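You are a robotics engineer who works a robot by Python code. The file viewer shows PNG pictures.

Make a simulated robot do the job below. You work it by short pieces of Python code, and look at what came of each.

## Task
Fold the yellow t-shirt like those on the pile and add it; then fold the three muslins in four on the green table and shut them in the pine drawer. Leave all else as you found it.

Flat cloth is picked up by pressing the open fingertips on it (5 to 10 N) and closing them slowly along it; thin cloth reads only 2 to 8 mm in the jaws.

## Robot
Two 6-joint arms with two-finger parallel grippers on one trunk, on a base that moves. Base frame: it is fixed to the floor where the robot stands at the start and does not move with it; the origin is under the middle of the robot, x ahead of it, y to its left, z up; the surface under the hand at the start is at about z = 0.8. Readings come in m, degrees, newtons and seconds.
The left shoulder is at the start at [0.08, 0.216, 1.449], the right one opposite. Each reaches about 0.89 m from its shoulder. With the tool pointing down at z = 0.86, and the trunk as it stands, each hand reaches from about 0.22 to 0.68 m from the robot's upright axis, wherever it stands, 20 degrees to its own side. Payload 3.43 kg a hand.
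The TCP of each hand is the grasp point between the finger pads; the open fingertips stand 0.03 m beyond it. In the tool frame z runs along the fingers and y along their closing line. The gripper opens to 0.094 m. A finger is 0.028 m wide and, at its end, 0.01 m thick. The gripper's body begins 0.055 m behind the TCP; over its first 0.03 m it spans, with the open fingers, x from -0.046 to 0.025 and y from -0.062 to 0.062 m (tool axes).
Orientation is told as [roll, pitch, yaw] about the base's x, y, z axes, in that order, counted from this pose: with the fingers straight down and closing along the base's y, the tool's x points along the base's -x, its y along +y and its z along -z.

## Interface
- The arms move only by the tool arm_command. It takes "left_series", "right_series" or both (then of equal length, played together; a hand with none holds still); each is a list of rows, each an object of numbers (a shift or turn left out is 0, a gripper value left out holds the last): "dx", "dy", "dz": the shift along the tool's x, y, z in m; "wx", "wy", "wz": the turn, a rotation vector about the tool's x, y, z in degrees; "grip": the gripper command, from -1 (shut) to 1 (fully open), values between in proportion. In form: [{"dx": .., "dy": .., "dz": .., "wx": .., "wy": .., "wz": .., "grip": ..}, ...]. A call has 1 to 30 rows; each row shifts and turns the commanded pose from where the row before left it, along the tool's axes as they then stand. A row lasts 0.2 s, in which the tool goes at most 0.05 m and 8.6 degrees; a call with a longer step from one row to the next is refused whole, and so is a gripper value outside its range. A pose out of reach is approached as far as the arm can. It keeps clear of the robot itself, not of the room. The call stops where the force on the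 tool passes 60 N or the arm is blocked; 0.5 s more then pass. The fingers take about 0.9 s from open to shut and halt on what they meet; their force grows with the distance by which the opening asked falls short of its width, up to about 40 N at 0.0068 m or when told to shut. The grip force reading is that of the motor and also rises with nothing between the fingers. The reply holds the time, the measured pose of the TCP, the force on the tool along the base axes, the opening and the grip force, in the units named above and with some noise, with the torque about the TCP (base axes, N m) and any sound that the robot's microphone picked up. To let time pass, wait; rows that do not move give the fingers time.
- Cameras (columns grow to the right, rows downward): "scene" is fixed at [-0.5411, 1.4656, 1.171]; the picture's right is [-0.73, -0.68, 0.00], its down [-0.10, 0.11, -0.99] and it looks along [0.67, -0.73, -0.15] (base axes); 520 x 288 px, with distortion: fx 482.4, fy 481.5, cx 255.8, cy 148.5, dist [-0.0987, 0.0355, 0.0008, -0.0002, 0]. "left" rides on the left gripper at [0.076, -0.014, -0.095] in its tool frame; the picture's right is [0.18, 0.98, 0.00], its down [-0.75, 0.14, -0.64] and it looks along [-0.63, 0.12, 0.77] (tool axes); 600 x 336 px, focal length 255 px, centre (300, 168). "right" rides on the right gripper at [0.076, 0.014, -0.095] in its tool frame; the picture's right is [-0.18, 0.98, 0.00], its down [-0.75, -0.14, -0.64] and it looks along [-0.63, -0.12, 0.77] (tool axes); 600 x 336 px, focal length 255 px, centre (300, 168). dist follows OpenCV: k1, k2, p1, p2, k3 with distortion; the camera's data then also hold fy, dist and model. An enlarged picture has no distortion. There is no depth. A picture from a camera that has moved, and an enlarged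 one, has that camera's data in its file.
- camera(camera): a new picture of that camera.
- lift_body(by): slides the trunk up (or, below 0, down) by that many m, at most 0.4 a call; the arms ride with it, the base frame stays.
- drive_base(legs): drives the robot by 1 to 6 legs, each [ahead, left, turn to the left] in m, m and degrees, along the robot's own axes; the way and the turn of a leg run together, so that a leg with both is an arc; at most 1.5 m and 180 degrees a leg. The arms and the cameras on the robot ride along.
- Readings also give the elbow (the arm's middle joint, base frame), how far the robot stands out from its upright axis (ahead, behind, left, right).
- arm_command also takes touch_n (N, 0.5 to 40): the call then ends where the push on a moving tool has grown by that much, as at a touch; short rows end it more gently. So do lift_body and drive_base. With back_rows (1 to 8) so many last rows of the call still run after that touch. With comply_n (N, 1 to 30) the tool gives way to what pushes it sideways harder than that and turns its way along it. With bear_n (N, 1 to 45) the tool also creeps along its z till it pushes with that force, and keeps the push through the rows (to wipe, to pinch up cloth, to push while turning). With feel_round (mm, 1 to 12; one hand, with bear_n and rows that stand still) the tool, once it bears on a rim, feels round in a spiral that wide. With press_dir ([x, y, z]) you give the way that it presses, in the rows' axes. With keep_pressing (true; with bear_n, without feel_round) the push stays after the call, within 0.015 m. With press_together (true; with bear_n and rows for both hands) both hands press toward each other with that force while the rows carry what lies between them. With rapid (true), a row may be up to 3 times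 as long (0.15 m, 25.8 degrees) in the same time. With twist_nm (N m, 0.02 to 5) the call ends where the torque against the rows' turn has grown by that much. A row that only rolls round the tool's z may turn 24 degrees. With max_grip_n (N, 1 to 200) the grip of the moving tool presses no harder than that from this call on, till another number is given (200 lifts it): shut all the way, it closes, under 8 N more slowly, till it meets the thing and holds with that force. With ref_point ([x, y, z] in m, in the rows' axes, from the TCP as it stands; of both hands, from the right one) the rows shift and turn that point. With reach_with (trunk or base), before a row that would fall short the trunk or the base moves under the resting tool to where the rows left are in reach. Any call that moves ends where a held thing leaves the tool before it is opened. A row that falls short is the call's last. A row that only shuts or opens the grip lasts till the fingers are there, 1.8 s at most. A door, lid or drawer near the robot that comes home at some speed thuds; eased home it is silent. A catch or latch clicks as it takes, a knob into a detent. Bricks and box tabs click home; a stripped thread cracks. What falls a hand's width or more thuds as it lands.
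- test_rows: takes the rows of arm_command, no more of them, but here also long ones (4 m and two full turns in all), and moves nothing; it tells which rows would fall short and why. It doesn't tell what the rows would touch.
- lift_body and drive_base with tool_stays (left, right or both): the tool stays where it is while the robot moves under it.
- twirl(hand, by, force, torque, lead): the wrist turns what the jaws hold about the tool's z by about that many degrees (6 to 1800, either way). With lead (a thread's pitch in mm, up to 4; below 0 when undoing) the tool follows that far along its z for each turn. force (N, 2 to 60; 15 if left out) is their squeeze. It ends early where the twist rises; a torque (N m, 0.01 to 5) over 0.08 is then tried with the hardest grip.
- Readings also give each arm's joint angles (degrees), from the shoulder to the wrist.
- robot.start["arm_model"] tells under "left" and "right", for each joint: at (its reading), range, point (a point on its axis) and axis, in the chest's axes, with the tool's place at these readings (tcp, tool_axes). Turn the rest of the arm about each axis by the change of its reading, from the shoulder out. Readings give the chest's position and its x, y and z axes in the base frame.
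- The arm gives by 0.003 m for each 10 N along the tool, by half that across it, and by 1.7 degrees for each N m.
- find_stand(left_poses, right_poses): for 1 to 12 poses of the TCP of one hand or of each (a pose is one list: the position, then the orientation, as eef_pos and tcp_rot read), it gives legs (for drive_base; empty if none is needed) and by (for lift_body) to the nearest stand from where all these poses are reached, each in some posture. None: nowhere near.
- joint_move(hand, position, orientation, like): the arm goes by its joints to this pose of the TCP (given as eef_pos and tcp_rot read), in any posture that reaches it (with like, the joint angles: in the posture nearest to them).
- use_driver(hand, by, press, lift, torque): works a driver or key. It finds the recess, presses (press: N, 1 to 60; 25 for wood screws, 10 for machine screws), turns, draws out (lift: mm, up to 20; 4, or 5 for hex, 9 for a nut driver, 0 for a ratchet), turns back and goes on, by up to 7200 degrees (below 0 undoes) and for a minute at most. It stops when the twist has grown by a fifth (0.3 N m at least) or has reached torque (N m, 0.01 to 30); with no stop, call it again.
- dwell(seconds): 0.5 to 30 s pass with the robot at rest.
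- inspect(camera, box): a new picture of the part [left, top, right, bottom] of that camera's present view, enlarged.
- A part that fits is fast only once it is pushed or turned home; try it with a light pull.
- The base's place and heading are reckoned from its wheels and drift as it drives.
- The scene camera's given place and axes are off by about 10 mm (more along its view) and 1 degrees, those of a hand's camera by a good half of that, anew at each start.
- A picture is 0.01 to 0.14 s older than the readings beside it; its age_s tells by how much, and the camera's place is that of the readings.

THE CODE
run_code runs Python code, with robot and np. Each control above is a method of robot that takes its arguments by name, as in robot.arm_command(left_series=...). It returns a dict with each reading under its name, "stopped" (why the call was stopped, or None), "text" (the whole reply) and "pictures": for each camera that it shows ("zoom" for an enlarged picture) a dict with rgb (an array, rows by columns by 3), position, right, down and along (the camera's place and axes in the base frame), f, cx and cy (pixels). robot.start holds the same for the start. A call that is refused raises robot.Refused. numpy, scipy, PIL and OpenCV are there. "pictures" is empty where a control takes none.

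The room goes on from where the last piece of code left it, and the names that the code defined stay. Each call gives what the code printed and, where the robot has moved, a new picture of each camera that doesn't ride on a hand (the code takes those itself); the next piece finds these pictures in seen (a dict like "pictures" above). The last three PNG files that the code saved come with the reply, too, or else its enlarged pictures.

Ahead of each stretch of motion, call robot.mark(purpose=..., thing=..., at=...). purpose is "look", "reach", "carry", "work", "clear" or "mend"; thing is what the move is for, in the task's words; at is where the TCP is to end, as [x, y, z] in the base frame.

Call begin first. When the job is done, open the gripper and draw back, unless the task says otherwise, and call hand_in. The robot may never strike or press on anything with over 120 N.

Request:
begin()

```text
The code runs in /workdir/runs/start0.
time_s: 0.0
left_eef_pos: [0.4772, 0.2352, 0.9387]
left_tcp_rot: [-0.1, 0.0, 0.0]
left_wrist_force: [0.0, 0.0, 0.0]
left_torque: [0.0, 0.0, 0.0]
left_finger_gap: 0.094
left_finger_force: 0.0
left_joint angles: [2.9, 7.1, 0.0, 98.5, 0.1, -105.6, -2.9]
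left_elbow: [0.161, 0.22, 1.094]
right_eef_pos: [0.3791, -0.0913, 0.9741]
right_tcp_rot: [0.1, -0.1, 0.0]
right_wrist_force: [0.0, 0.0, 0.0]
right_torque: [0.0, 0.0, 0.0]
right_finger_gap: 0.094
right_finger_force: 0.0
right_joint angles: [-22.5, -3.0, 0.0, 116.8, 0.1, -113.7, 22.6]
right_elbow: [0.096, -0.209, 1.085]
trunk travel left (down, up): [-0.781, 0.059]
robot x, y, heading: [0.0006, 0.0003, 0.0]
stands out: [0.52, 0.33, 0.3, 0.31]
chest position: [0.0003, -0.0, 1.449]
chest axes: [[1.0, 0.0, -0.0002], [0.0, 1.0, 0.0], [0.0002, 0.0, 1.0]]
at 0 s; pictures: scene
```

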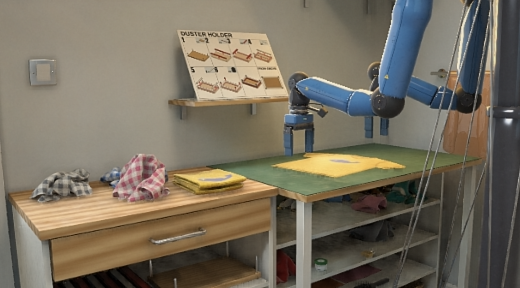

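```python
from PIL import Image
import cv2, json
print(robot.start.keys())
def save(p,name,s=1):
    im=Image.fromarray(np.asarray(p['rgb']).astype(np.uint8))
    if s!=1: im=im.resize((int(im.width*s),int(im.height*s)),Image.LANCZOS)
    im.save(name)
r=robot.camera(camera='left'); pl=r['pictures']['left']; print({k:v for k,v in pl.items() if k!='rgb'}); save(pl,'l.png',2)
r=robot.camera(camera='right'); pr=r['pictures']['right']; print({k:v for k,v in pr.items() if k!='rgb'}); save(pr,'r.png',2)
r=robot.camera(camera='scene'); ps=r['pictures']['scene']; print({k:v for k,v in ps.items() if k!='rgb'}); save(ps,'s.png',3)
print(r['text'])
print(robot.start['arm_model'])
```

```text
dict_keys(['stopped', 'text', 'time_s', 'left_eef_pos', 'left_tcp_rot', 'left_wrist_force', 'left_torque', 'left_finger_gap', 'left_finger_force', 'left_joint angles', 'left_elbow', 'right_eef_pos', 'right_tcp_rot', 'right_wrist_force', 'right_torque', 'right_finger_gap', 'right_finger_force', 'right_joint angles', 'right_elbow', 'trunk travel left (down, up)', 'robot x, y, heading', 'stands out', 'chest position', 'chest axes', 'pictures', 'arm_model'])
{'position': array([0.4004, 0.2203, 1.0336]), 'right': array([-0.1839,  0.983 , -0.0017]), 'down': array([0.753 , 0.142 , 0.6425]), 'along': array([ 0.6318,  0.1169, -0.7662]), 'f': 254.6, 'cx': 300.0, 'cy': 168.0, 'age_s': 0.107}
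{'position': array([ 0.3034, -0.0763,  1.0685]), 'right': array([0.1841, 0.9829, 0.0014]), 'down': array([ 0.7528, -0.1419,  0.6427]), 'along': array([ 0.6319, -0.1173, -0.7661]), 'f': 254.6, 'cx': 300.0, 'cy': 168.0, 'age_s': 0.129}
{'position': array([-0.5411,  1.4656,  1.171 ]), 'right': array([-0.7337, -0.6795,  0.    ]), 'down': array([-0.0988,  0.1066, -0.9894]), 'along': array([ 0.6723, -0.7259, -0.1454]), 'f': 482.4, 'cx': 255.8, 'cy': 148.5, 'fy': 481.5, 'dist': array([-0.0987,  0.0355,  0.0008, -0.0002,  0.    ]), 'model': 'radial', 'age_s': 0.104}
taken
{'left': {'at': [2.86, 7.11, 0.0, 98.52, 0.07, -105.57, -2.89], 'range': [[-107.0, 107.0], [-66.0, 124.0], [0.0, 0.0], [2.0, 147.0], [-164.0, 164.0], [-115.0, 115.0], [-172.0, 172.0]], 'point': [[0.0797, 0.2156, 0.1021], [0.0797, 0.2156, 0.0002], [0.0932, 0.2163, -0.1077], [0.1613, 0.2197, -0.3548], [0.269, 0.2251, -0.3631], [0.4767, 0.2354, -0.3049], [0.4768, 0.2354, -0.3749]], 'axis': [[-0.0002, 0.0, 1.0], [0.0499, -0.9988, 0.0], [0.0, 0.0, 0.0], [0.0499, -0.9988, 0.0], [-0.9618, -0.0481, -0.2695], [0.0496, -0.9988, 0.0012], [-0.0011, 0.0011, 1.0]], 'slides': [False, False, False, False, False, False, False], 'tcp': [0.4769, 0.2352, -0.5099], 'tool_axes': [[-1.0, 0.0008, -0.0011], [0.0008, 1.0, -0.0011], [0.0011, -0.0011, -1.0]]}, 'right': {'at': [-22.53, -3.02, 0.0, 116.78, 0.08, -113.66, 22.6], 'range': [[-107.0, 107.0], [-66.0, 124.0], [0.0, 0.0], [2.0, 147.0], [-164.0, 164.0], [-115.0, 115.0], [-172.0, 172.0]], 'point': [[0.0797, -0.2157, 0.1021], [0.0797, -0.2157, 0.0002], [0.0745, -0.2179, -0.1084], [0.0963, -0.2088, -0.3637], [0.196, -0.1675, -0.3566], [0.3785, -0.0918, -0.2695], [0.3786, -0.0916, -0.3395]], 'axis': [[0.0002, 0.0, -1.0], [0.3831, -0.9237, 0.0], [0.0, 0.0, 0.0], [0.3831, -0.9237, 0.0],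 [0.8453, 0.3506, 0.4031], [0.3836, -0.9235, -0.0012], [0.0014, 0.0018, -1.0]], 'slides': [False, False, False, False, False, False, False], 'tcp': [0.3788, -0.0914, -0.4745], 'tool_axes': [[-1.0, 0.0009, -0.0014], [0.0008, 1.0, 0.0018], [0.0014, 0.0018, -1.0]]}}
at 0 s; pictures: l.png, r.png, s.png
```

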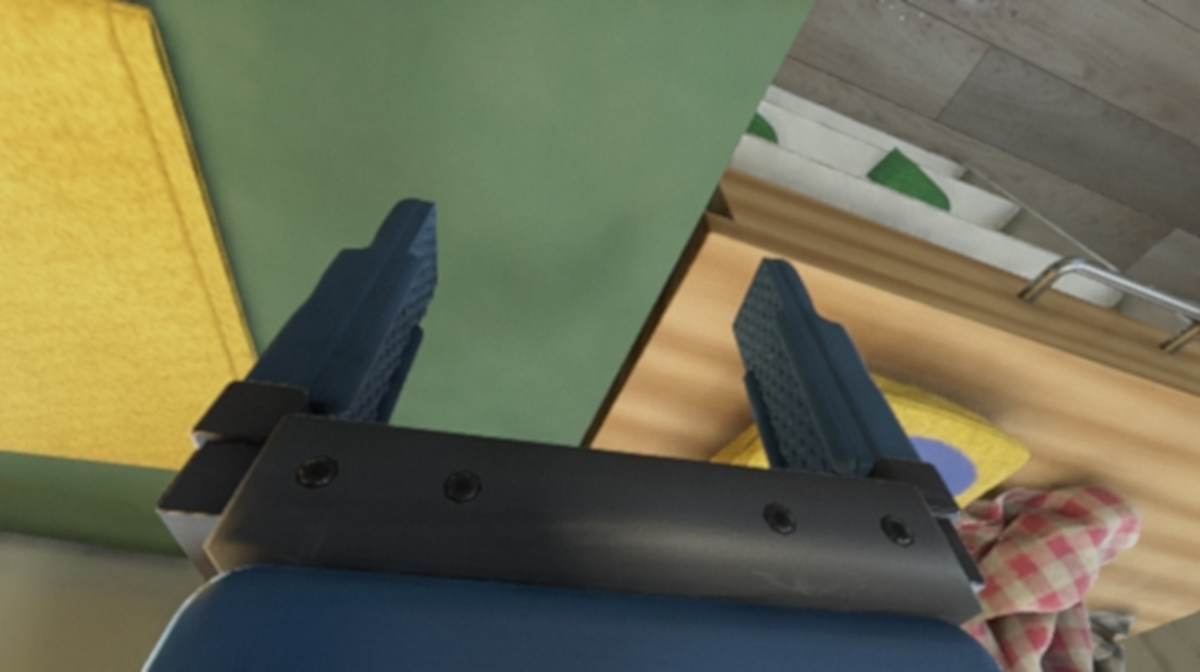

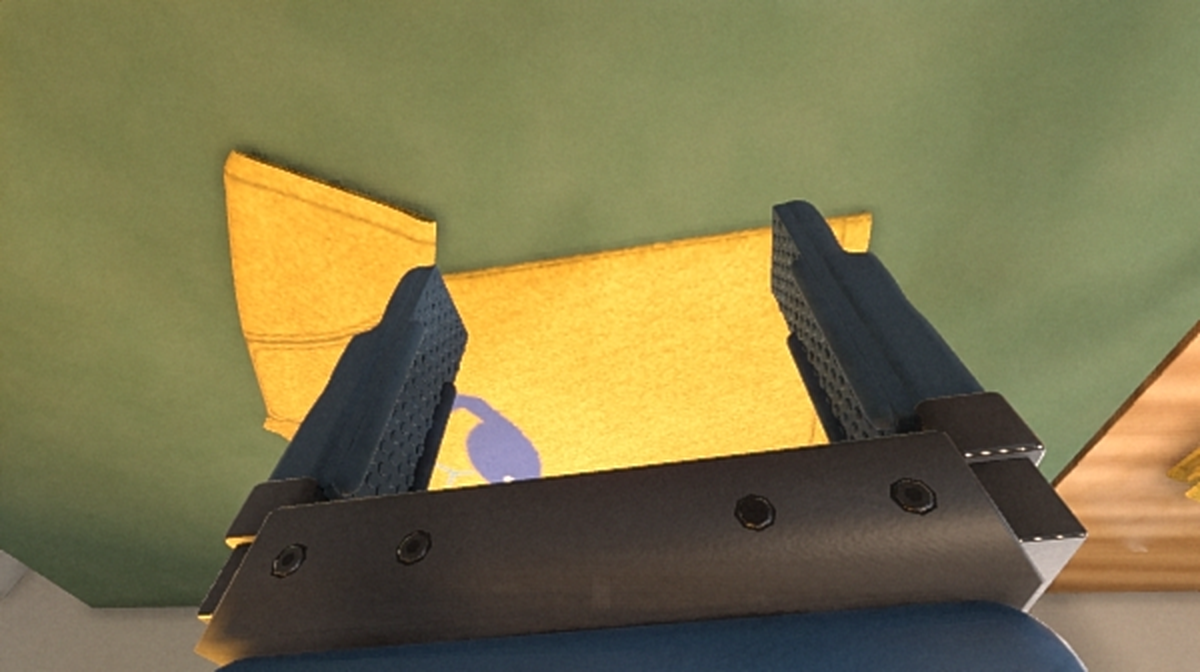

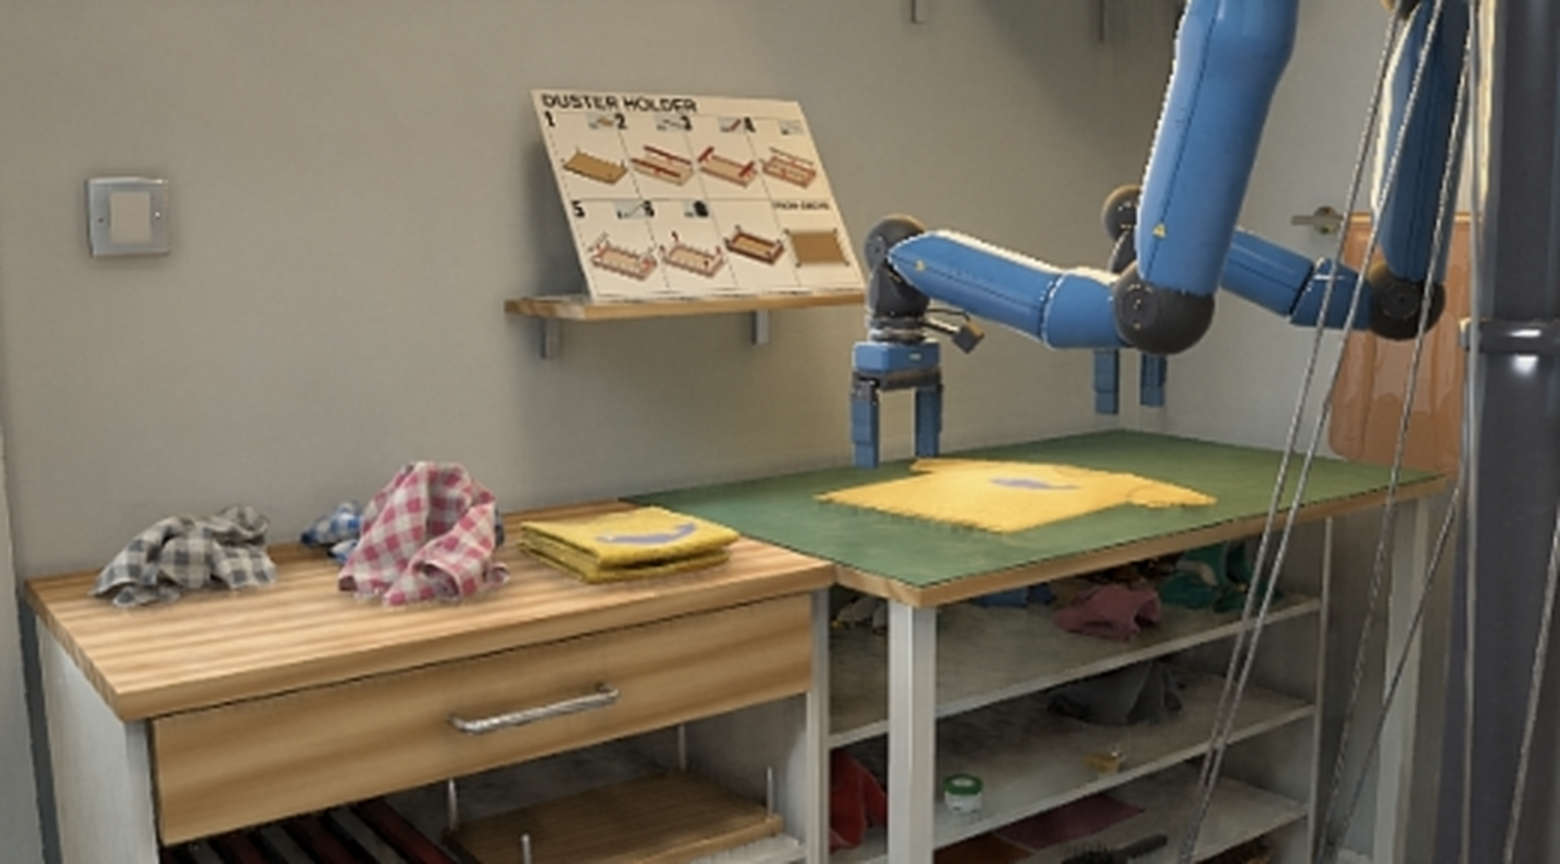

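```python
def zoom(cam,box,name,s=1):
    r=robot.inspect(camera=cam,box=box); p=r['pictures']['zoom']; save(p,name,s); return p
z1=zoom('scene',[165,155,255,205],'z1.png',2); print({k:v for k,v in z1.items() if k!='rgb'}, z1['rgb'].shape)
z2=zoom('scene',[262,130,418,200],'z2.png',2)
z3=zoom('scene',[20,140,190,220],'z3.png',2)
```

```text
{'position': array([-0.5411,  1.4656,  1.171 ]), 'right': array([-0.7337, -0.6795,  0.    ]), 'down': array([-0.0988,  0.1066, -0.9894]), 'along': array([ 0.6723, -0.7259, -0.1454]), 'f': 2769.2, 'cx': 523.8, 'cy': -37.7, 'age_s': 0.104} (289, 520, 3)
at 0 s; pictures: z1.png, z2.png, z3.png
```

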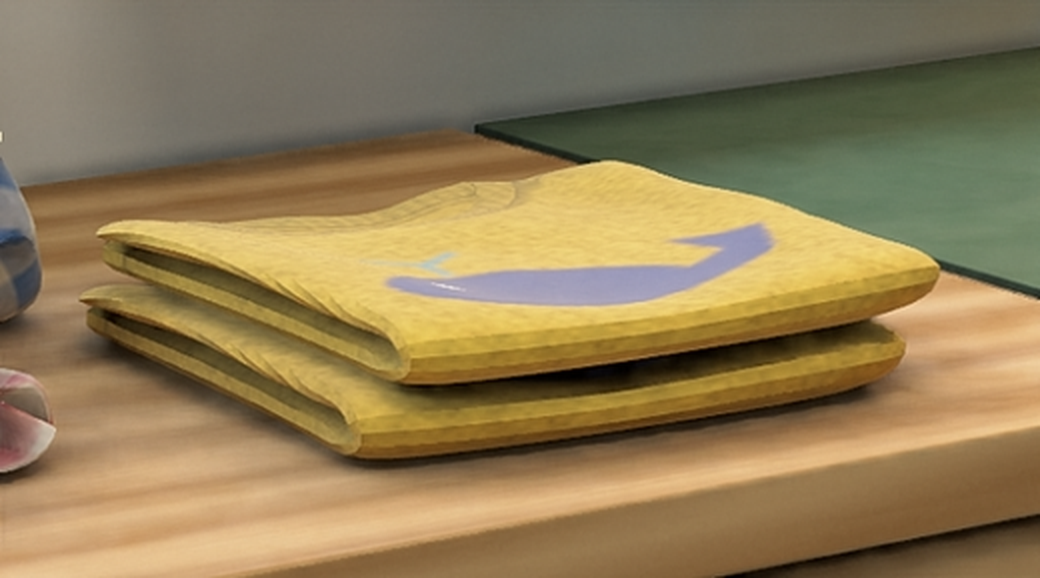

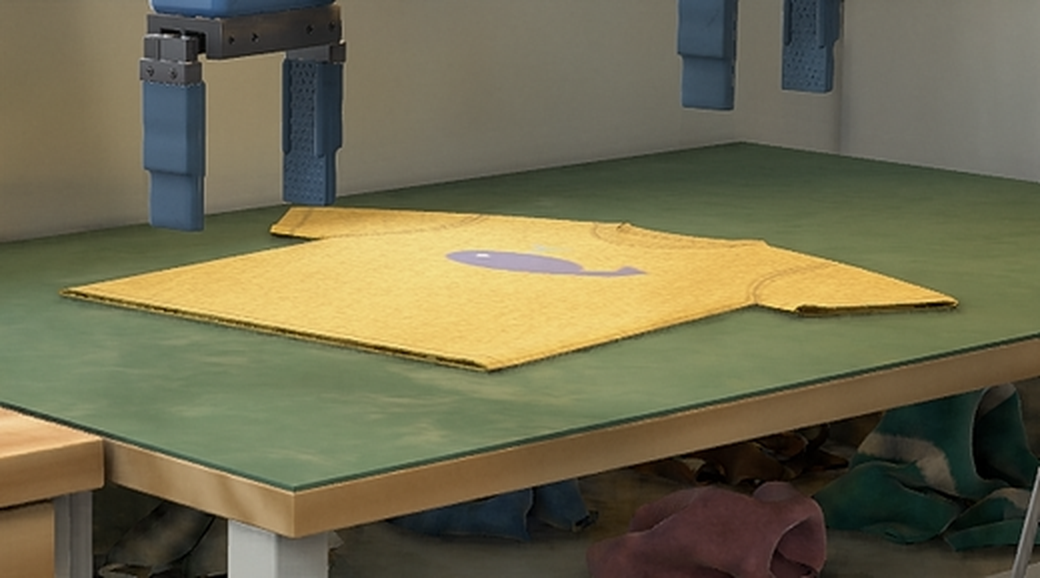

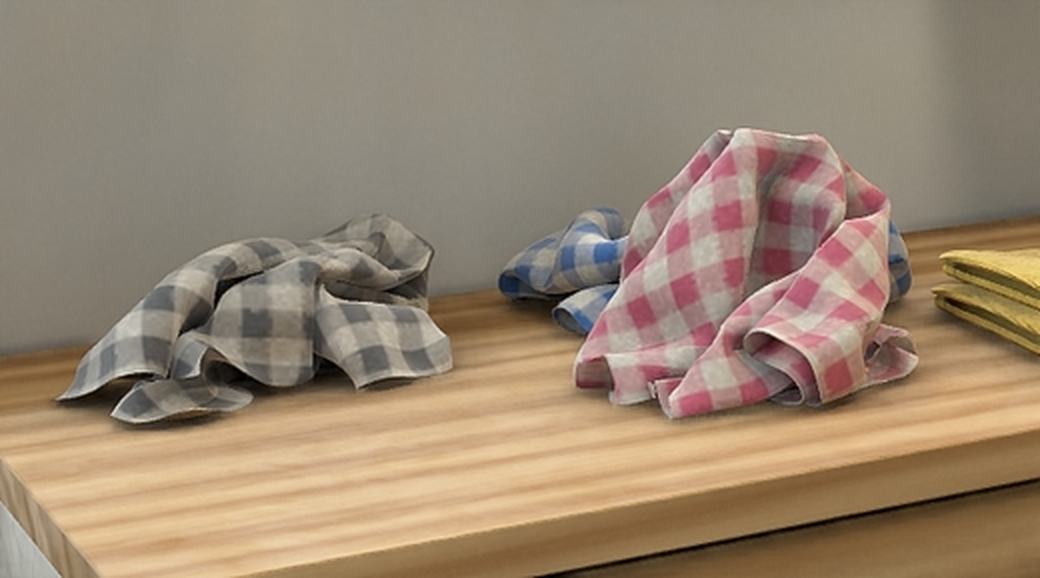

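```python
def ray(p,u,v):
    x=(u-p['cx'])/p['f']; y=(v-p['cy'])/p.get('fy',p['f'])
    if 'dist' in p and p['dist'] is not None:
        K=np.array([[p['f'],0,p['cx']],[0,p.get('fy',p['f']),p['cy']],[0,0,1.]])
        x,y=cv2.undistortPoints(np.array([[[u,v]]],float),K,np.array(p['dist'],float))[0,0]
    d=np.array(p['right'])*x+np.array(p['down'])*y+np.array(p['along'])
    return np.array(p['position'],float),d/np.linalg.norm(d)
def hit(p,u,v,z=0.8):
    o,d=ray(p,u,v); return o+d*(z-o[2])/d[2]
def proj(p,P):
    P=np.atleast_2d(P)-np.array(p['position']); 
    x=P@np.array(p['right']); y=P@np.array(p['down']); w=P@np.array(p['along'])
    x=x/w;y=y/w
    if 'dist' in p and p['dist'] is not None:
        k1,k2,p1,p2,k3=p['dist']; r2=x*x+y*y; k=1+k1*r2+k2*r2*r2+k3*r2**3
        x,y=x*k+2*p1*x*y+p2*(r2+2*x*x), y*k+p1*(r2+2*y*y)+2*p2*x*y
    return np.stack([p['cx']+p['f']*x,p['cy']+p.get('fy',p['f'])*y],1)
def tri(*obs):
    A=np.zeros((3,3));b=np.zeros(3)
    for p,u,v in obs:
        o,d=ray(p,u,v); M=np.eye(3)-np.outer(d,d); A+=M;b+=M@o
    X=np.linalg.solve(A,b)
    return X,[float(np.linalg.norm(np.cross(X-ray(p,u,v)[0],ray(p,u,v)[1]))) for p,u,v in obs]
np.set_printoptions(precision=4,suppress=True)
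for n,(u,v) in dict(hemfar=(60,293),hemnear=(490,371),armnear=(755,305),slvnear_lo=(797,315),slvnear_hi=(958,305),neck_near=(765,242),neck_far=(626,226),slvfar_hi=(290,209),slvfar_lo=(270,235),armfar=(310,239),tabFL=(295,489),tabBR=(740,142)).items():
    print(n,hit(z2,u/2,v/2))
print('right cam')
for n,(u,v) in dict(slv_hi=(232,151),slv_lo=(436,221),arm=(438,275),hem=(871,213),neck=(265,428),tabBR=(90,606),tabL=(1057,478),tabL2=(1199,322)).items():
    print(n,hit(pr,u/2,v/2))
print('left cam')
for n,(u,v) in dict(hem=(150,8),hem2=(255,360),side=(0,450),side2=(178,468),tabL1=(812,0),tabL2=(584,445),cabcorner=(711,228),cabfront=(1199,410),pile=(1029,455),pile2=(712,460),tabfront=(0,533),tabfront2=(180,555)).items():
    print(n,hit(pl,u/2,v/2))
print('pile')
for n,(u,v,z) in dict(a=(355,458,.8),b=(900,365,.8),c=(88,328,.8),wallc=(476,130,.8)).items():
    print(n,hit(z1,u/2,v/2,z))
print(tri((z2,30,146.5),(pr,435.5,106.5),(pl,75,4)))
print(tri((z2,145,104.5),(pr,116,75.5)))
```

```text
hemfar [ 0.7824 -0.0596  0.8   ]
hemnear [ 0.4417 -0.0406  0.8   ]
armnear [ 0.4323 -0.3266  0.8   ]
slvnear_lo [ 0.3963 -0.314   0.8   ]
slvnear_hi [ 0.3381 -0.4139  0.8   ]
neck_near [ 0.5472 -0.5493  0.8   ]
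neck_far [ 0.6567 -0.5444  0.8   ]
slvfar_hi [ 0.8851 -0.4422  0.8   ]
slvfar_lo [ 0.8228 -0.3356  0.8   ]
armfar [ 0.7913 -0.3409  0.8   ]
tabFL [0.3559 0.2583 0.8   ]
tabBR [ 0.8251 -1.0126  0.8   ]
right cam
slv_hi [ 0.3639 -0.2846  0.8   ]
slv_lo [ 0.422  -0.1946  0.8   ]
arm [ 0.4572 -0.2078  0.8   ]
hem [0.4632 0.0521 0.8   ]
neck [ 0.5702 -0.402   0.8   ]
tabBR [ 0.8362 -0.8169  0.8   ]
tabL [0.7651 0.2562 0.8   ]
tabL2 [0.5876 0.2817 0.8   ]
left cam
hem [0.4617 0.0532 0.8   ]
hem2 [0.6522 0.0479 0.8   ]
side [ 0.7834 -0.1599  0.8   ]
side2 [ 0.7828 -0.0378  0.8   ]
tabL1 [0.4118 0.3051 0.8   ]
tabL2 [0.6972 0.2636 0.8   ]
cabcorner [0.5122 0.2982 0.8   ]
cabfront [0.5821 0.6682 0.8   ]
pile [0.6474 0.5904 0.8   ]
pile2 [0.697  0.3611 0.8   ]
tabfront [ 0.9168 -0.2266  0.8   ]
tabfront2 [ 0.93   -0.0823  0.8   ]
pile
a [0.622  0.4935 0.8   ]
b [0.5914 0.3077 0.8   ]
c [0.8105 0.4413 0.8   ]
wallc [0.9755 0.1376 0.8   ]
(array([0.5056, 0.0984, 0.8216]), [0.11058306306666194, 0.0631486421275015, 0.05747174714389777])
(array([ 0.4284, -0.0587,  0.9353]), [0.14313682251336063, 0.14313682251336052])
at 0 s; pictures: none, as the robot has not moved
```

```python
import time
za=zoom('scene',[168,168,208,196],'z1.png',2)
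zb=zoom('right',[90,60,250,230],'z2.png',2)
zc=zoom('left',[340,160,600,336],'z3.png',2)
```

```text
at 0 s; pictures: z1.png, z2.png, z3.png
```

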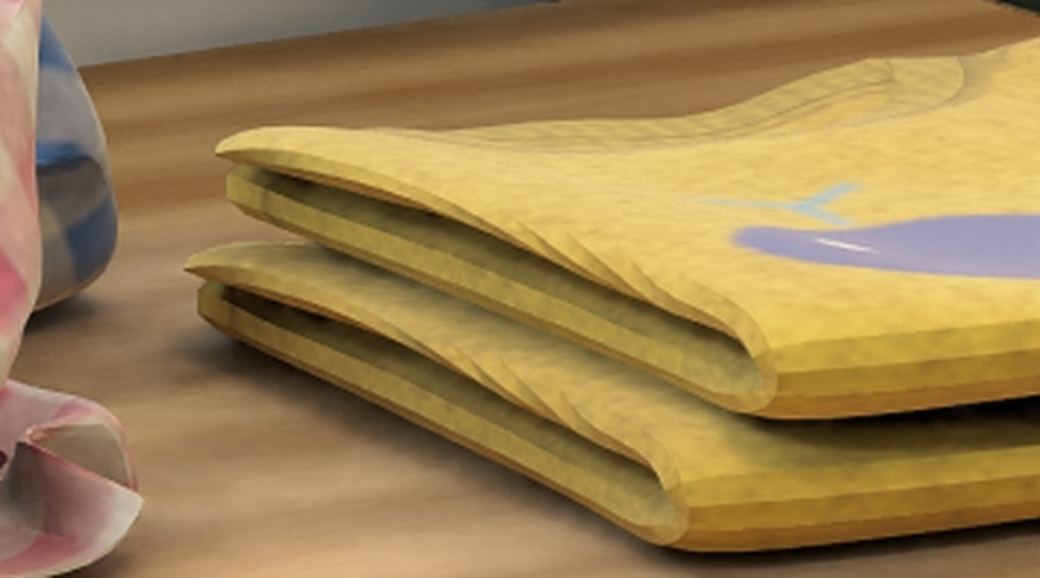

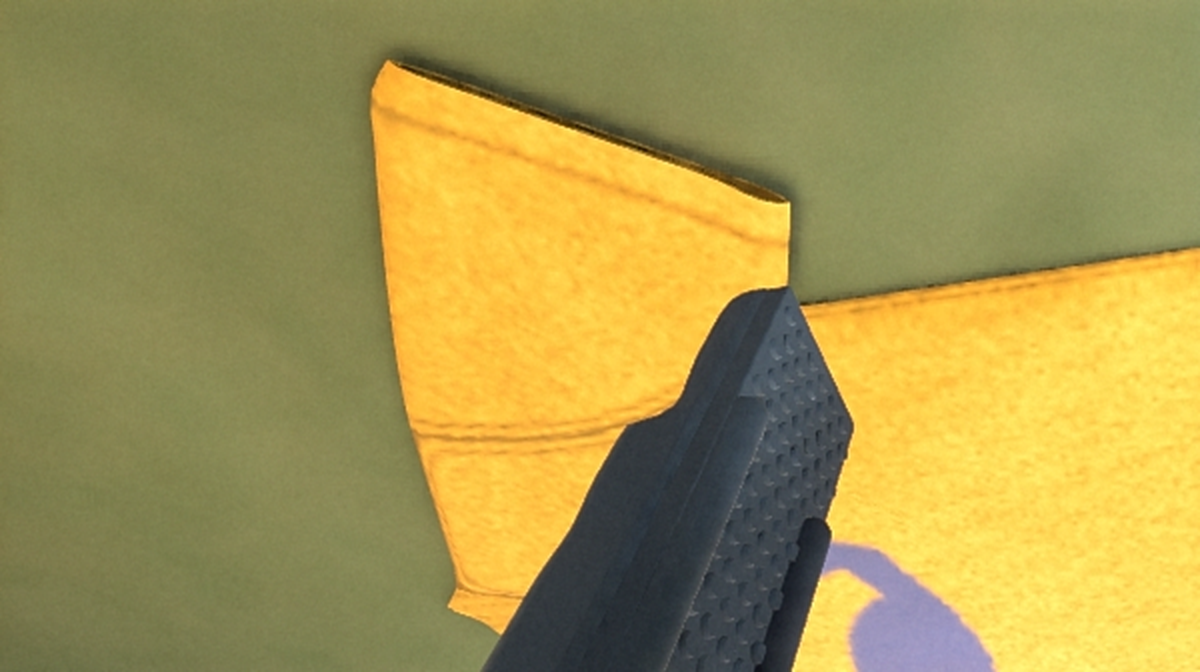

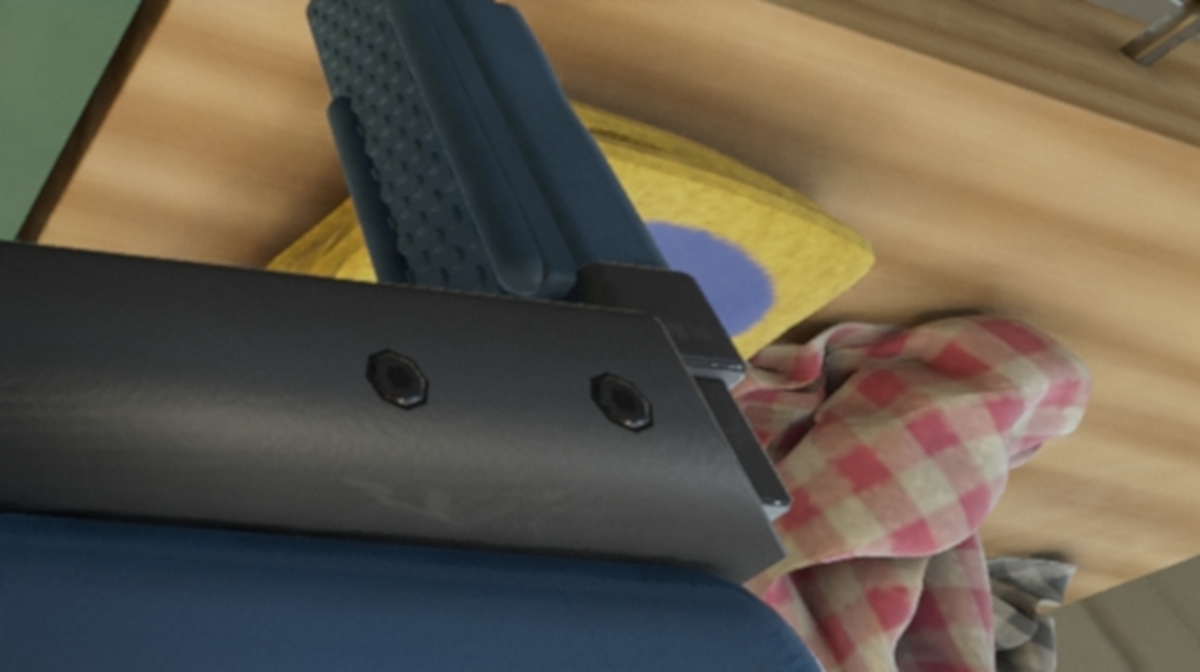

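```python
from scipy.spatial.transform import Rotation as Rot
from scipy.optimize import least_squares
print(tri((pr,435.5,106.5),(pl,75,4)))
L=np.array(robot.start['left_eef_pos']);R=np.array(robot.start['right_eef_pos'])
corr=[(z2,177/2,229/2,L+[0,.052,-.03],1),(z2,309/2,204/2,L+[0,-.052,-.03],1),(z2,707.5/2,108/2,R+[0,.052,-.03],1),(z2,807.5/2,91/2,R+[0,-.052,-.03],1),
 (z2,490/2,369/2,np.array([.4625,.0526,.802]),.5),(z2,958/2,303/2,np.array([.3639,-.2846,.802]),.4),(z2,797/2,312/2,np.array([.422,-.1946,.802]),.4),(z2,740/2,142/2,np.array([.836,-.817,.8]),.1)]
def fixcam(p,c):
    q=dict(p); Rm=Rot.from_rotvec(c[3:6]).as_matrix()
    q['position']=np.array(p['position'])+c[:3]
    for k in ('right','down','along'): q[k]=Rm@np.array(p[k])
    return q
def res(c):
    out=[]
    for p,u,v,P,w in corr: out+=list((proj(fixcam(p,c),P)[0]-[u,v])*w)
    return np.r_[out,c[:3]/0.012,c[3:]/0.017]
s=least_squares(res,np.zeros(6)); SC=s.x; print(SC, np.degrees(SC[3:])); print(res(SC))
Z2=fixcam(z2,SC);Z1=fixcam(z1,SC);Z3=fixcam(z3,SC);PS=fixcam(ps,SC)
for n,(u,v) in dict(hemfar=(60,293),hemnear=(490,371),armnear=(755,305),slvnear_lo=(797,315),slvnear_hi=(958,305),neck_near=(765,242),neck_far=(626,226),slvfar_hi=(290,209),slvfar_lo=(270,235),armfar=(310,239),tabFL=(295,489),tabBR=(740,142)).items():
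    print(n,hit(Z2,u/2,v/2))
for n,(u,v,z) in dict(a=(355,458,.8),b=(900,365,.8),c=(88,328,.8),wallc=(476,130,.8)).items():
    print(n,hit(Z1,u/2,v/2,z))
def topview(p,x0,x1,y0,y1,z=0.8,res=0.001,grid=0.1):
    xs=np.arange(x1,x0,-res); ys=np.arange(y1,y0,-res)
    X,Y=np.meshgrid(xs,ys,indexing='ij'); P=np.stack([X.ravel(),Y.ravel(),np.full(X.size,z)],1)
    uv=proj(p,P).astype(np.float32)
    w=(P-np.array(p['position']))@np.array(p['along']); uv[w<0.02]=-1e4
    im=cv2.remap(np.asarray(p['rgb']).astype(np.uint8),uv[:,0].reshape(X.shape)-.5,uv[:,1].reshape(X.shape)-.5,cv2.INTER_CUBIC)
    im=np.ascontiguousarray(im)
    if grid:
        ov=im.copy()
        for x in np.arange(np.ceil(x0/grid)*grid,x1,grid):
            r=int(round((x1-x)/res)); cv2.line(ov,(0,r),(im.shape[1],r),(255,255,255),1)
        for y in np.arange(np.ceil(y0/grid)*grid,y1,grid):
            c=int(round((y1-y)/res)); cv2.line(ov,(c,0),(c,im.shape[0]),(255,255,255),1)
        im=cv2.addWeighted(ov,.4,im,.6,0)
        for x in np.arange(np.ceil(x0/grid)*grid,x1,grid):
            r=int(round((x1-x)/res)); cv2.putText(im,'%.2f'%x,(2,r-2),0,.4,(255,255,255),1)
        for y in np.arange(np.ceil(y0/grid)*grid,y1,grid):
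            c=int(round((y1-y)/res)); cv2.putText(im,'%.2f'%y,(c+2,12),0,.4,(255,255,255),1)
    return im
Image.fromarray(topview(Z2,.2,1.05,-.6,.4)).save('t1.png')
Image.fromarray(topview(PS,.1,1.2,-.95,1.2,res=.002)).save('t2.png')
```

```text
(array([0.4626, 0.0523, 0.7995]), [0.0008117490159679286, 0.000811749015967702])
[-0.0098 -0.0083 -0.0114  0.0121 -0.017   0.0401] [ 0.6905 -0.9751  2.2979]
[ 0.2621  0.3972  0.5051  0.2607  0.8978 -0.2447  0.7911 -0.8427 -1.9348
  0.4047 -1.5344  0.1425 -2.3221  0.4212 -0.1624  0.3272 -0.8163 -0.6909
 -0.9469  0.709  -1.0011  2.3592]
hemfar [0.8149 0.0162 0.8   ]
hemnear [0.464  0.0434 0.8   ]
armnear [ 0.4565 -0.2178  0.8   ]
slvnear_lo [ 0.4204 -0.205   0.8   ]
slvnear_hi [ 0.3632 -0.2926  0.8   ]
neck_near [ 0.5733 -0.4236  0.8   ]
neck_far [ 0.6842 -0.4244  0.8   ]
slvfar_hi [ 0.92   -0.3421  0.8   ]
slvfar_lo [ 0.8558 -0.2414  0.8   ]
armfar [ 0.823  -0.2451  0.8   ]
tabFL [0.3744 0.3229 0.8   ]
tabBR [ 0.8545 -0.8522  0.8   ]
a [0.6477 0.5438 0.8   ]
b [0.6161 0.3664 0.8   ]
c [0.847  0.4924 0.8   ]
wallc [1.0209 0.198  0.8   ]
at 0 s; pictures: t1.png, t2.png
```

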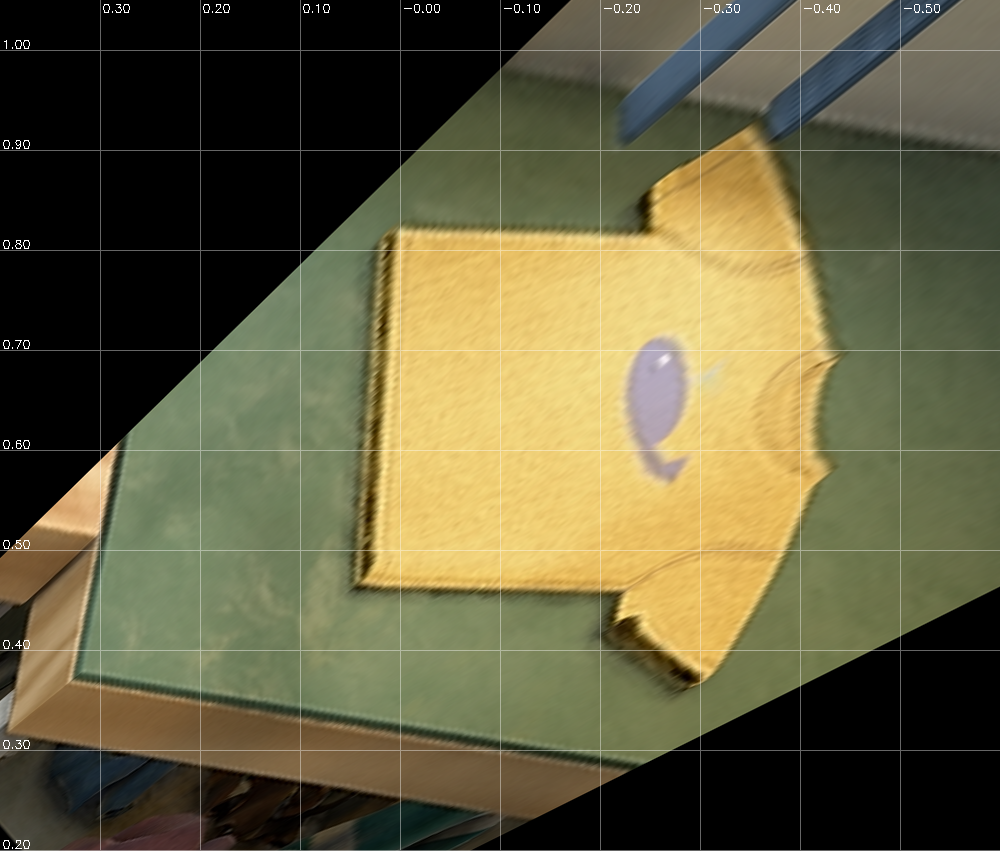

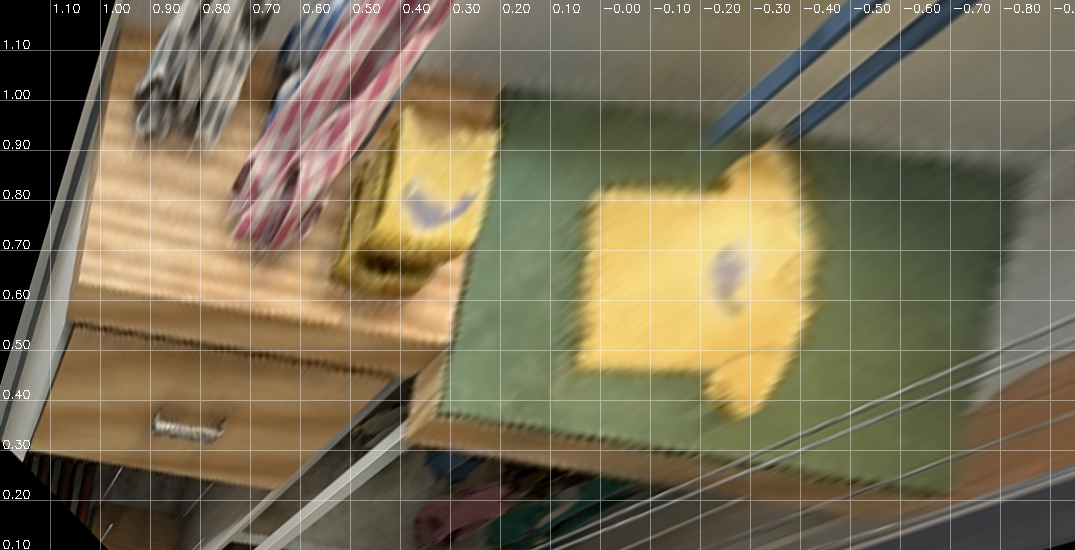

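```python
lib=r'''
import numpy as np, cv2, time
from PIL import Image
from scipy.spatial.transform import Rotation as Rot, Slerp
from scipy.optimize import least_squares
R0=np.diag([-1.,1,-1])
def rpy2R(r): return Rot.from_euler('xyz',r,degrees=True).as_matrix()@R0
def R2rpy(R): return Rot.from_matrix(R@R0).as_euler('xyz',degrees=True)
def rv(v): return Rot.from_rotvec(np.radians(np.array(v,float))).as_matrix()
def ori(yaw,tilt=0,toward=0):
    """fingers down with this yaw, then leaned by tilt so that they point toward the heading 'toward'"""
    a=np.radians(toward); ax=np.array([np.sin(a),-np.cos(a),0])
    return rv(ax*tilt)@rpy2R([0,0,yaw])
S={}
def upd(r):
    for k,v in r.items():
        if k not in('pictures','text','arm_model'): S[k]=v
    return r
def pose(h): return np.array(S[h+'_eef_pos'],float), rpy2R(S[h+'_tcp_rot'])
def gap2g(w): return float(np.clip(w/0.094*2-1,-1,1))
def show(r=None):
    if r is not None and r.get('stopped'): print('STOPPED:',r['stopped'])
    for h in('left','right'):
        print(h,np.round(S[h+'_eef_pos'],4),S[h+'_tcp_rot'],'F',S[h+'_wrist_force'],'gap',S[h+'_finger_gap'],S[h+'_finger_force'],'q',S[h+'_joint angles'])
    print('t',S['time_s'],'base',S['robot x, y, heading'],'chest',S['chest position'],'out',S['stands out'])
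    if r is not None:
        for ln in r['text'].split('\n'):
            if not any(ln.startswith(k) for k in('time_s','left_','right_','trunk travel','robot x','stands out','chest')): print('  >',ln)
AM=robot.start['arm_model']
def fk(h,q,chest=None):
    m=AM[h]; R=np.eye(3); t=np.zeros(3); pts=[]
    for i in range(7):
        p=np.array(m['point'][i]); pts.append(R@p+t)
        if i==2: continue
        a=np.array(m['axis'][i]); Ri=rv(a/np.linalg.norm(a)*(q[i]-m['at'][i]))
        t=R@(p-Ri@p)+t; R=R@Ri
    P=R@np.array(m['tcp'])+t; Rt=R@np.array(m['tool_axes']).T
    c,A=chest if chest is not None else chest_now()
    return A@P+c, A@Rt, [A@x+c for x in pts]
def chest_now(dz=0): return np.array(S['chest position'],float)+[0,0,dz], np.array(S['chest axes'],float).T
def chest_at(x,y,hd,z): return np.array([x,y,z],float), rv([0,0,hd])
def ik(h,P,R,q0=None,chest=None):
    q0=np.array(S[h+'_joint angles'] if q0 is None else q0,float); idx=[0,1,3,4,5,6]
    rg=np.array(AM[h]['range'])[idx]
    def f(x):
        q=np.zeros(7);q[idx]=x; p,r,_=fk(h,q,chest)
        return np.r_[(p-P)*1000,np.degrees(Rot.from_matrix(r.T@R).as_rotvec())*3]
    s=least_squares(f,np.clip(q0[idx],rg[:,0]+.6,rg[:,1]-.6),bounds=(rg[:,0]+.5,rg[:,1]-.5),xtol=1e-5,ftol=1e-5,max_nfev=40)
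    q=np.zeros(7);q[idx]=s.x
    return q,np.linalg.norm(s.fun[:3]),np.linalg.norm(s.fun[3:])/3
def segd(a,b,c,d):
    t=np.linspace(0,1,12)[:,None]; A=a+(b-a)*t; B=c+(d-c)*t
    return np.linalg.norm(A[:,None]-B[None],axis=2).min()
def caps(h,q,chest=None):
    P,R,pts=fk(h,q,chest); T=lambda v:P+R@np.array(v)
    return [(pts[1],pts[3],.055),(pts[3],pts[5],.05),(pts[5],T([0,0,-.11]),.042),(T([-.01,-.035,-.075]),T([-.01,.035,-.075]),.038),(T([0,0,-.05]),T([0,0,.02]),.018),(T([.04,0,-.12]),T([.08,0,-.10]),.025)]
def armgap(ql,qr,chest=None):
    return min(segd(a,b,c,d)-r-s for a,b,r in caps('left',ql,chest) for c,d,s in caps('right',qr,chest))
G={'left':1.,'right':1.}
def plan(L=None,Rr=None,v=0.04,w=7.5,ease=True,smooth=1,start=None):
    """L,Rr: lists of waypoints (pos,R[,grip]) of the same length; gives per hand a list of (pos,R,grip), one a row"""
    W={h:x for h,x in(('left',L),('right',Rr)) if x}
    K={}
    for h,x in W.items():
        p,R=pose(h) if start is None else start[h][:2]; g=G[h] if start is None else start[h][2]; k=[(p,R,g)]
        for wp in x:
            k.append((k[-1][0] if wp[0] is None else np.array(wp[0],float),k[-1][1] if wp[1] is None else wp[1],wp[2] if len(wp)>2 and wp[2] is not None else k[-1][2]))
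        K[h]=k
    n=len(next(iter(K.values())))-1; vs=np.broadcast_to(v,n); d=[]
    for i in range(n):
        d.append(max(0.3,max(max(np.linalg.norm(k[i+1][0]-k[i][0])/vs[i],np.degrees(Rot.from_matrix(k[i][1].T@k[i+1][1]).magnitude())/w,abs(k[i+1][2]-k[i][2])/0.5) for k in K.values())))
    T=np.r_[0,np.cumsum(d)]; N=int(np.ceil(T[-1]-1e-6)); ts=np.linspace(0,T[-1],N+1); out={}
    for h,k in K.items():
        P=np.stack([np.interp(ts,T,[a[0][j] for a in k]) for j in range(3)],1)
        Q=Slerp(T,Rot.from_matrix(np.array([a[1] for a in k])))(np.clip(ts,0,T[-1])).as_quat()
        for i in range(1,len(Q)):
            if Q[i]@Q[i-1]<0: Q[i]*=-1
        g=np.interp(ts,T,[a[2] for a in k]); X=np.c_[P,Q,g]
        for _ in range(smooth):
            Y=np.r_[X[:1],X[:1],X,X[-1:],X[-1:]]; X=.25*Y[:-2]+.5*Y[1:-1]+.25*Y[2:]
            X=X[1:] if ease else X[1:]
            X[0]=Y[0]
        out[h]=[(x[:3],Rot.from_quat(x[3:7]).as_matrix(),float(np.clip(x[7],-1,1))) for x in X[1:]]
    return out
def torows(tr,start=None):
    rows={}
    for h,k in tr.items():
        p,R=pose(h) if start is None else start[h][:2]; rr=[]
        for P,Rn,g in k:
            d=R.T@(P-p); w=np.degrees(Rot.from_matrix(R.T@Rn).as_rotvec())
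            rr.append(dict(dx=float(d[0]),dy=float(d[1]),dz=float(d[2]),wx=float(w[0]),wy=float(w[1]),wz=float(w[2]),grip=g)); p,R=P,Rn
        rows[h+'_series']=rr
    return rows
def check(tr,chest=None,q0=None,quiet=False):
    Q={};ok=True
    for h in('left','right'):
        n=len(next(iter(tr.values()))); q=np.array(S[h+'_joint angles'] if q0 is None else q0[h],float)
        if h not in tr: Q[h]=[q]*n; continue
        qs=[];e=[]
        for P,R,g in tr[h]:
            q,a,b=ik(h,P,R,q,chest); qs.append(q); e.append((a,b))
        Q[h]=qs; e=np.array(e); qs=np.array(qs); bad=np.where((e[:,0]>2)|(e[:,1]>1))[0]; ok&=len(bad)==0
        lo=min(min(c[0][2],c[1][2])-c[2] for q in qs for c in caps(h,q,chest)[:3])
        if not quiet: print(h,'rows',n,'bad',bad.tolist(),'err',e.max(0).round(1),'qmin',qs.min(0).round(),'qmax',qs.max(0).round(),'step',np.abs(np.diff(qs,axis=0)).max().round() if n>1 else 0,'lowest link',round(lo,3))
    gp=[armgap(a,b,chest) for a,b in zip(Q['left'],Q['right'])]
    if not quiet: print('arm gap',round(min(gp),3),'at',int(np.argmin(gp)))
    return ok,{h:Q[h][-1] for h in Q}
def run(tr,verbose=True,**kw):
    rows=torows(tr); n=len(next(iter(rows.values()))); m=int(np.ceil(n/30)); step=int(np.ceil(n/m)); t0=time.time()
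    for i in range(0,n,step):
        r=upd(robot.arm_command(**{k:v[i:i+step] for k,v in rows.items()},**kw))
        for h in tr: G[h]=tr[h][min(n,i+step)-1][2]
        if r['stopped']: break
    if verbose: show(r); print('wall',round(time.time()-t0,1))
    return r
def go(L=None,Rr=None,v=0.04,w=7.5,smooth=1,force=False,verbose=True,**kw):
    tr=plan(L,Rr,v,w,smooth=smooth); ok,_=check(tr,quiet=not verbose)
    if not ok and not force:
        if not verbose: check(tr)
        raise Exception('plan not reachable')
    return run(tr,verbose,**kw)
def ends(tr): return {h:k[-1] for h,k in tr.items()}
def cam(c):
    p=robot.camera(camera=c)['pictures'][c]
    return fixcam(p,SC) if c=='scene' else p
def zm(c,box,name=None,s=2):
    p=robot.inspect(camera=c,box=[int(b) for b in box])['pictures']['zoom']
    if name: save(p,name,s)
    return fixcam(p,SC) if c=='scene' else p
'''
open('lib.py','w').write(lib); exec(lib); upd(robot.start)
for h in('left','right'): print(fk(h,S[h+'_joint angles'])[:2],pose(h))
for z in(0.95,1.0,1.03):
  for dz in (0,-.06,-.12):
    print(z,dz,ik('left',np.array([.525,.03,z]),ori(-90),chest=chest_now(dz)),ik('right',np.array([.525,-.37,z]),ori(90),chest=chest_now(dz)))
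```

```text
(array([0.4768, 0.2354, 0.9388]), array([[-1.    ,  0.0004, -0.0001],
       [ 0.0004,  1.    , -0.0017],
       [ 0.0001, -0.0017, -1.    ]])) (array([0.4772, 0.2352, 0.9387]), array([[-1.    ,  0.    ,  0.    ],
       [ 0.    ,  1.    , -0.0017],
       [ 0.    , -0.0017, -1.    ]]))
(array([ 0.3791, -0.0915,  0.9746]), array([[-1.    ,  0.0012,  0.0011],
       [ 0.0013,  1.    ,  0.0021],
       [-0.0011,  0.0021, -1.    ]])) (array([ 0.3791, -0.0913,  0.9741]), array([[-1.    , -0.    ,  0.0017],
       [-0.    ,  1.    ,  0.0017],
       [-0.0017,  0.0017, -1.    ]]))
0.95 0 (array([ -22.6494,   20.9175,    0.    ,   81.3253,    0.0021, -102.2311,
        -67.3532]), np.float64(1.1443916996305594e-13), np.float64(1.3837403437693574e-14)) (array([  19.1323,   19.0464,    0.    ,   84.1131,    0.0046, -103.1625,
       -109.1413]), np.float64(2.482534153247273e-13), np.float64(1.147263604253064e-14))
0.95 -0.06 (array([ -22.6493,   22.7285,    0.    ,   89.4908,    0.0019, -112.2076,
        -67.3528]), np.float64(1.1443916996305594e-13), np.float64(1.1442898380242237e-14)) (array([  19.1318,   20.9925,    0.    ,   92.1674,    0.0047, -113.1629,
       -109.1408]), np.float64(3.5310480174284493e-07), np.float64(1.5537503987266587e-07))
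0.95 -0.12 (array([ -22.6491,   22.7533,    0.    ,   98.309 ,    0.0024, -114.5   ,
        -67.3518]), np.float64(13.96474430460368), np.float64(6.55068969509027)) (array([  19.1327,   20.5807,    0.    ,  101.3785,    0.0087, -114.5   ,
       -109.1401]), np.float64(15.203120588255848), np.float64(7.462229071004376))
1.0 0 (array([ -22.6493,   22.3166,    0.    ,   88.28  ,    0.0019, -110.5849,
        -67.3529]), np.float64(3.3422138886441676e-13), np.float64(1.4025117374941284e-14)) (array([  19.1319,   20.5588,    0.    ,   90.9692,    0.0047, -111.5311,
       -109.1409]), np.float64(1.557521892183748e-07), np.float64(7.069704169206162e-08))
1.0 -0.06 (array([ -22.6493,   22.8562,    0.    ,   96.7712,    0.0018, -114.5   ,
        -67.3523]), np.float64(11.174298625459848), np.float64(5.115679860962626)) (array([  19.1324,   20.6874,    0.    ,   99.8322,    0.0075, -114.5   ,
       -109.1406]), np.float64(12.542309027955636), np.float64(6.022631860228066))
1.0 -0.12 (array([ -22.6481,   22.6585,    0.    ,  105.4943,    0.0058, -114.5   ,
        -67.3493]), np.float64(26.37754470999807), np.float64(13.641155289883066)) (array([  19.1346,   20.4923,    0.    ,  108.5623,    0.0162, -114.5   ,
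       -109.1369]), np.float64(27.18632932378765), np.float64(14.557632340854672))
1.03 0 (array([ -22.6493,   23.2901,    0.    ,   92.0361,    0.0018, -114.5   ,
        -67.3527]), np.float64(1.934415414789748), np.float64(0.8145016430765383)) (array([  19.1319,   21.1524,    0.    ,   95.0354,    0.0054, -114.5   ,
       -109.1408]), np.float64(3.7999750380503556), np.float64(1.6908701541400113))
1.03 -0.06 (array([ -22.6482,   22.6262,    0.    ,  101.2939,    0.0059, -114.5   ,
        -67.3494]), np.float64(19.200275756748088), np.float64(9.408375482517055)) (array([  19.1338,   20.4521,    0.    ,  104.369 ,    0.0131, -114.5   ,
       -109.1379]), np.float64(20.227212236381902), np.float64(10.324143697908019))
1.03 -0.12 (array([ -22.6433,   22.9853,    0.    ,  109.315 ,    0.0226, -114.5   ,
        -67.3388]), np.float64(32.975493173278934), np.float64(17.78859394219887)) (array([  19.1359,   20.8329,    0.    ,  112.3699,    0.0207, -114.5   ,
       -109.1349]), np.float64(33.65754942085228), np.float64(18.705819071540528))
at 0 s; pictures: none, as the robot has not moved
```

```python
robot.mark(purpose='reach',thing='yellow t-shirt, near fold line',at=[.525,.03,.83])
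r=go([([.525,.05,1.0],ori(-90))],[([.525,-.40,1.0],ori(90))])
pl=cam('left');pr=cam('right')
a=topview(pl,.25,1.0,-.5,.15,z=.804);b=topview(pr,.25,1.0,-.5,.15,z=.804)
Image.fromarray(np.hstack([a,b])).save('t1.png')
Image.fromarray(np.vstack([pl['rgb'],pr['rgb']])).resize((1200,1344),Image.LANCZOS).save('t2.png')
```

```text
left rows 14 bad [] err [0. 0.] qmin [ -20.    8.    0.   90.    0. -111.  -70.] qmax [   1.   21.    0.   98.    0. -106.   -8.] step 5.0 lowest link 1.011
right rows 14 bad [] err [0.7 0.4] qmin [ -18.   -3.    0.   88.    0. -114. -113.] qmax [  23.   22.    0.  117.    0. -111.   11.] step 11.0 lowest link 1.03
arm gap 0.205 at 0
left [0.5244 0.0498 0.9996] [0.3, 0.1, -90.1] F [0.0, 0.8, 0.2] gap 0.094 0.0 q [-20.6, 20.9, 0.0, 90.4, -0.3, -111.1, -69.6]
right [ 0.5244 -0.4003  0.9995] [-0.1, 0.1, 90.1] F [-0.3, 0.4, -1.4] gap 0.094 0.0 q [22.6, 22.1, 0.0, 88.6, 0.0, -110.6, -112.7]
t 3.3 base [0.0006, 0.0003, 0.0] chest [0.0002, 0.0001, 1.449] out [0.59, 0.33, 0.31, 0.5]
  > left joints allow a turn about the tool's z of: [100.0, -240.0]
  > right joints allow a turn about the tool's z of: [280.0, -60.0]
wall 3.4
at 3 s; pictures: scene, t1.png, t2.png
```

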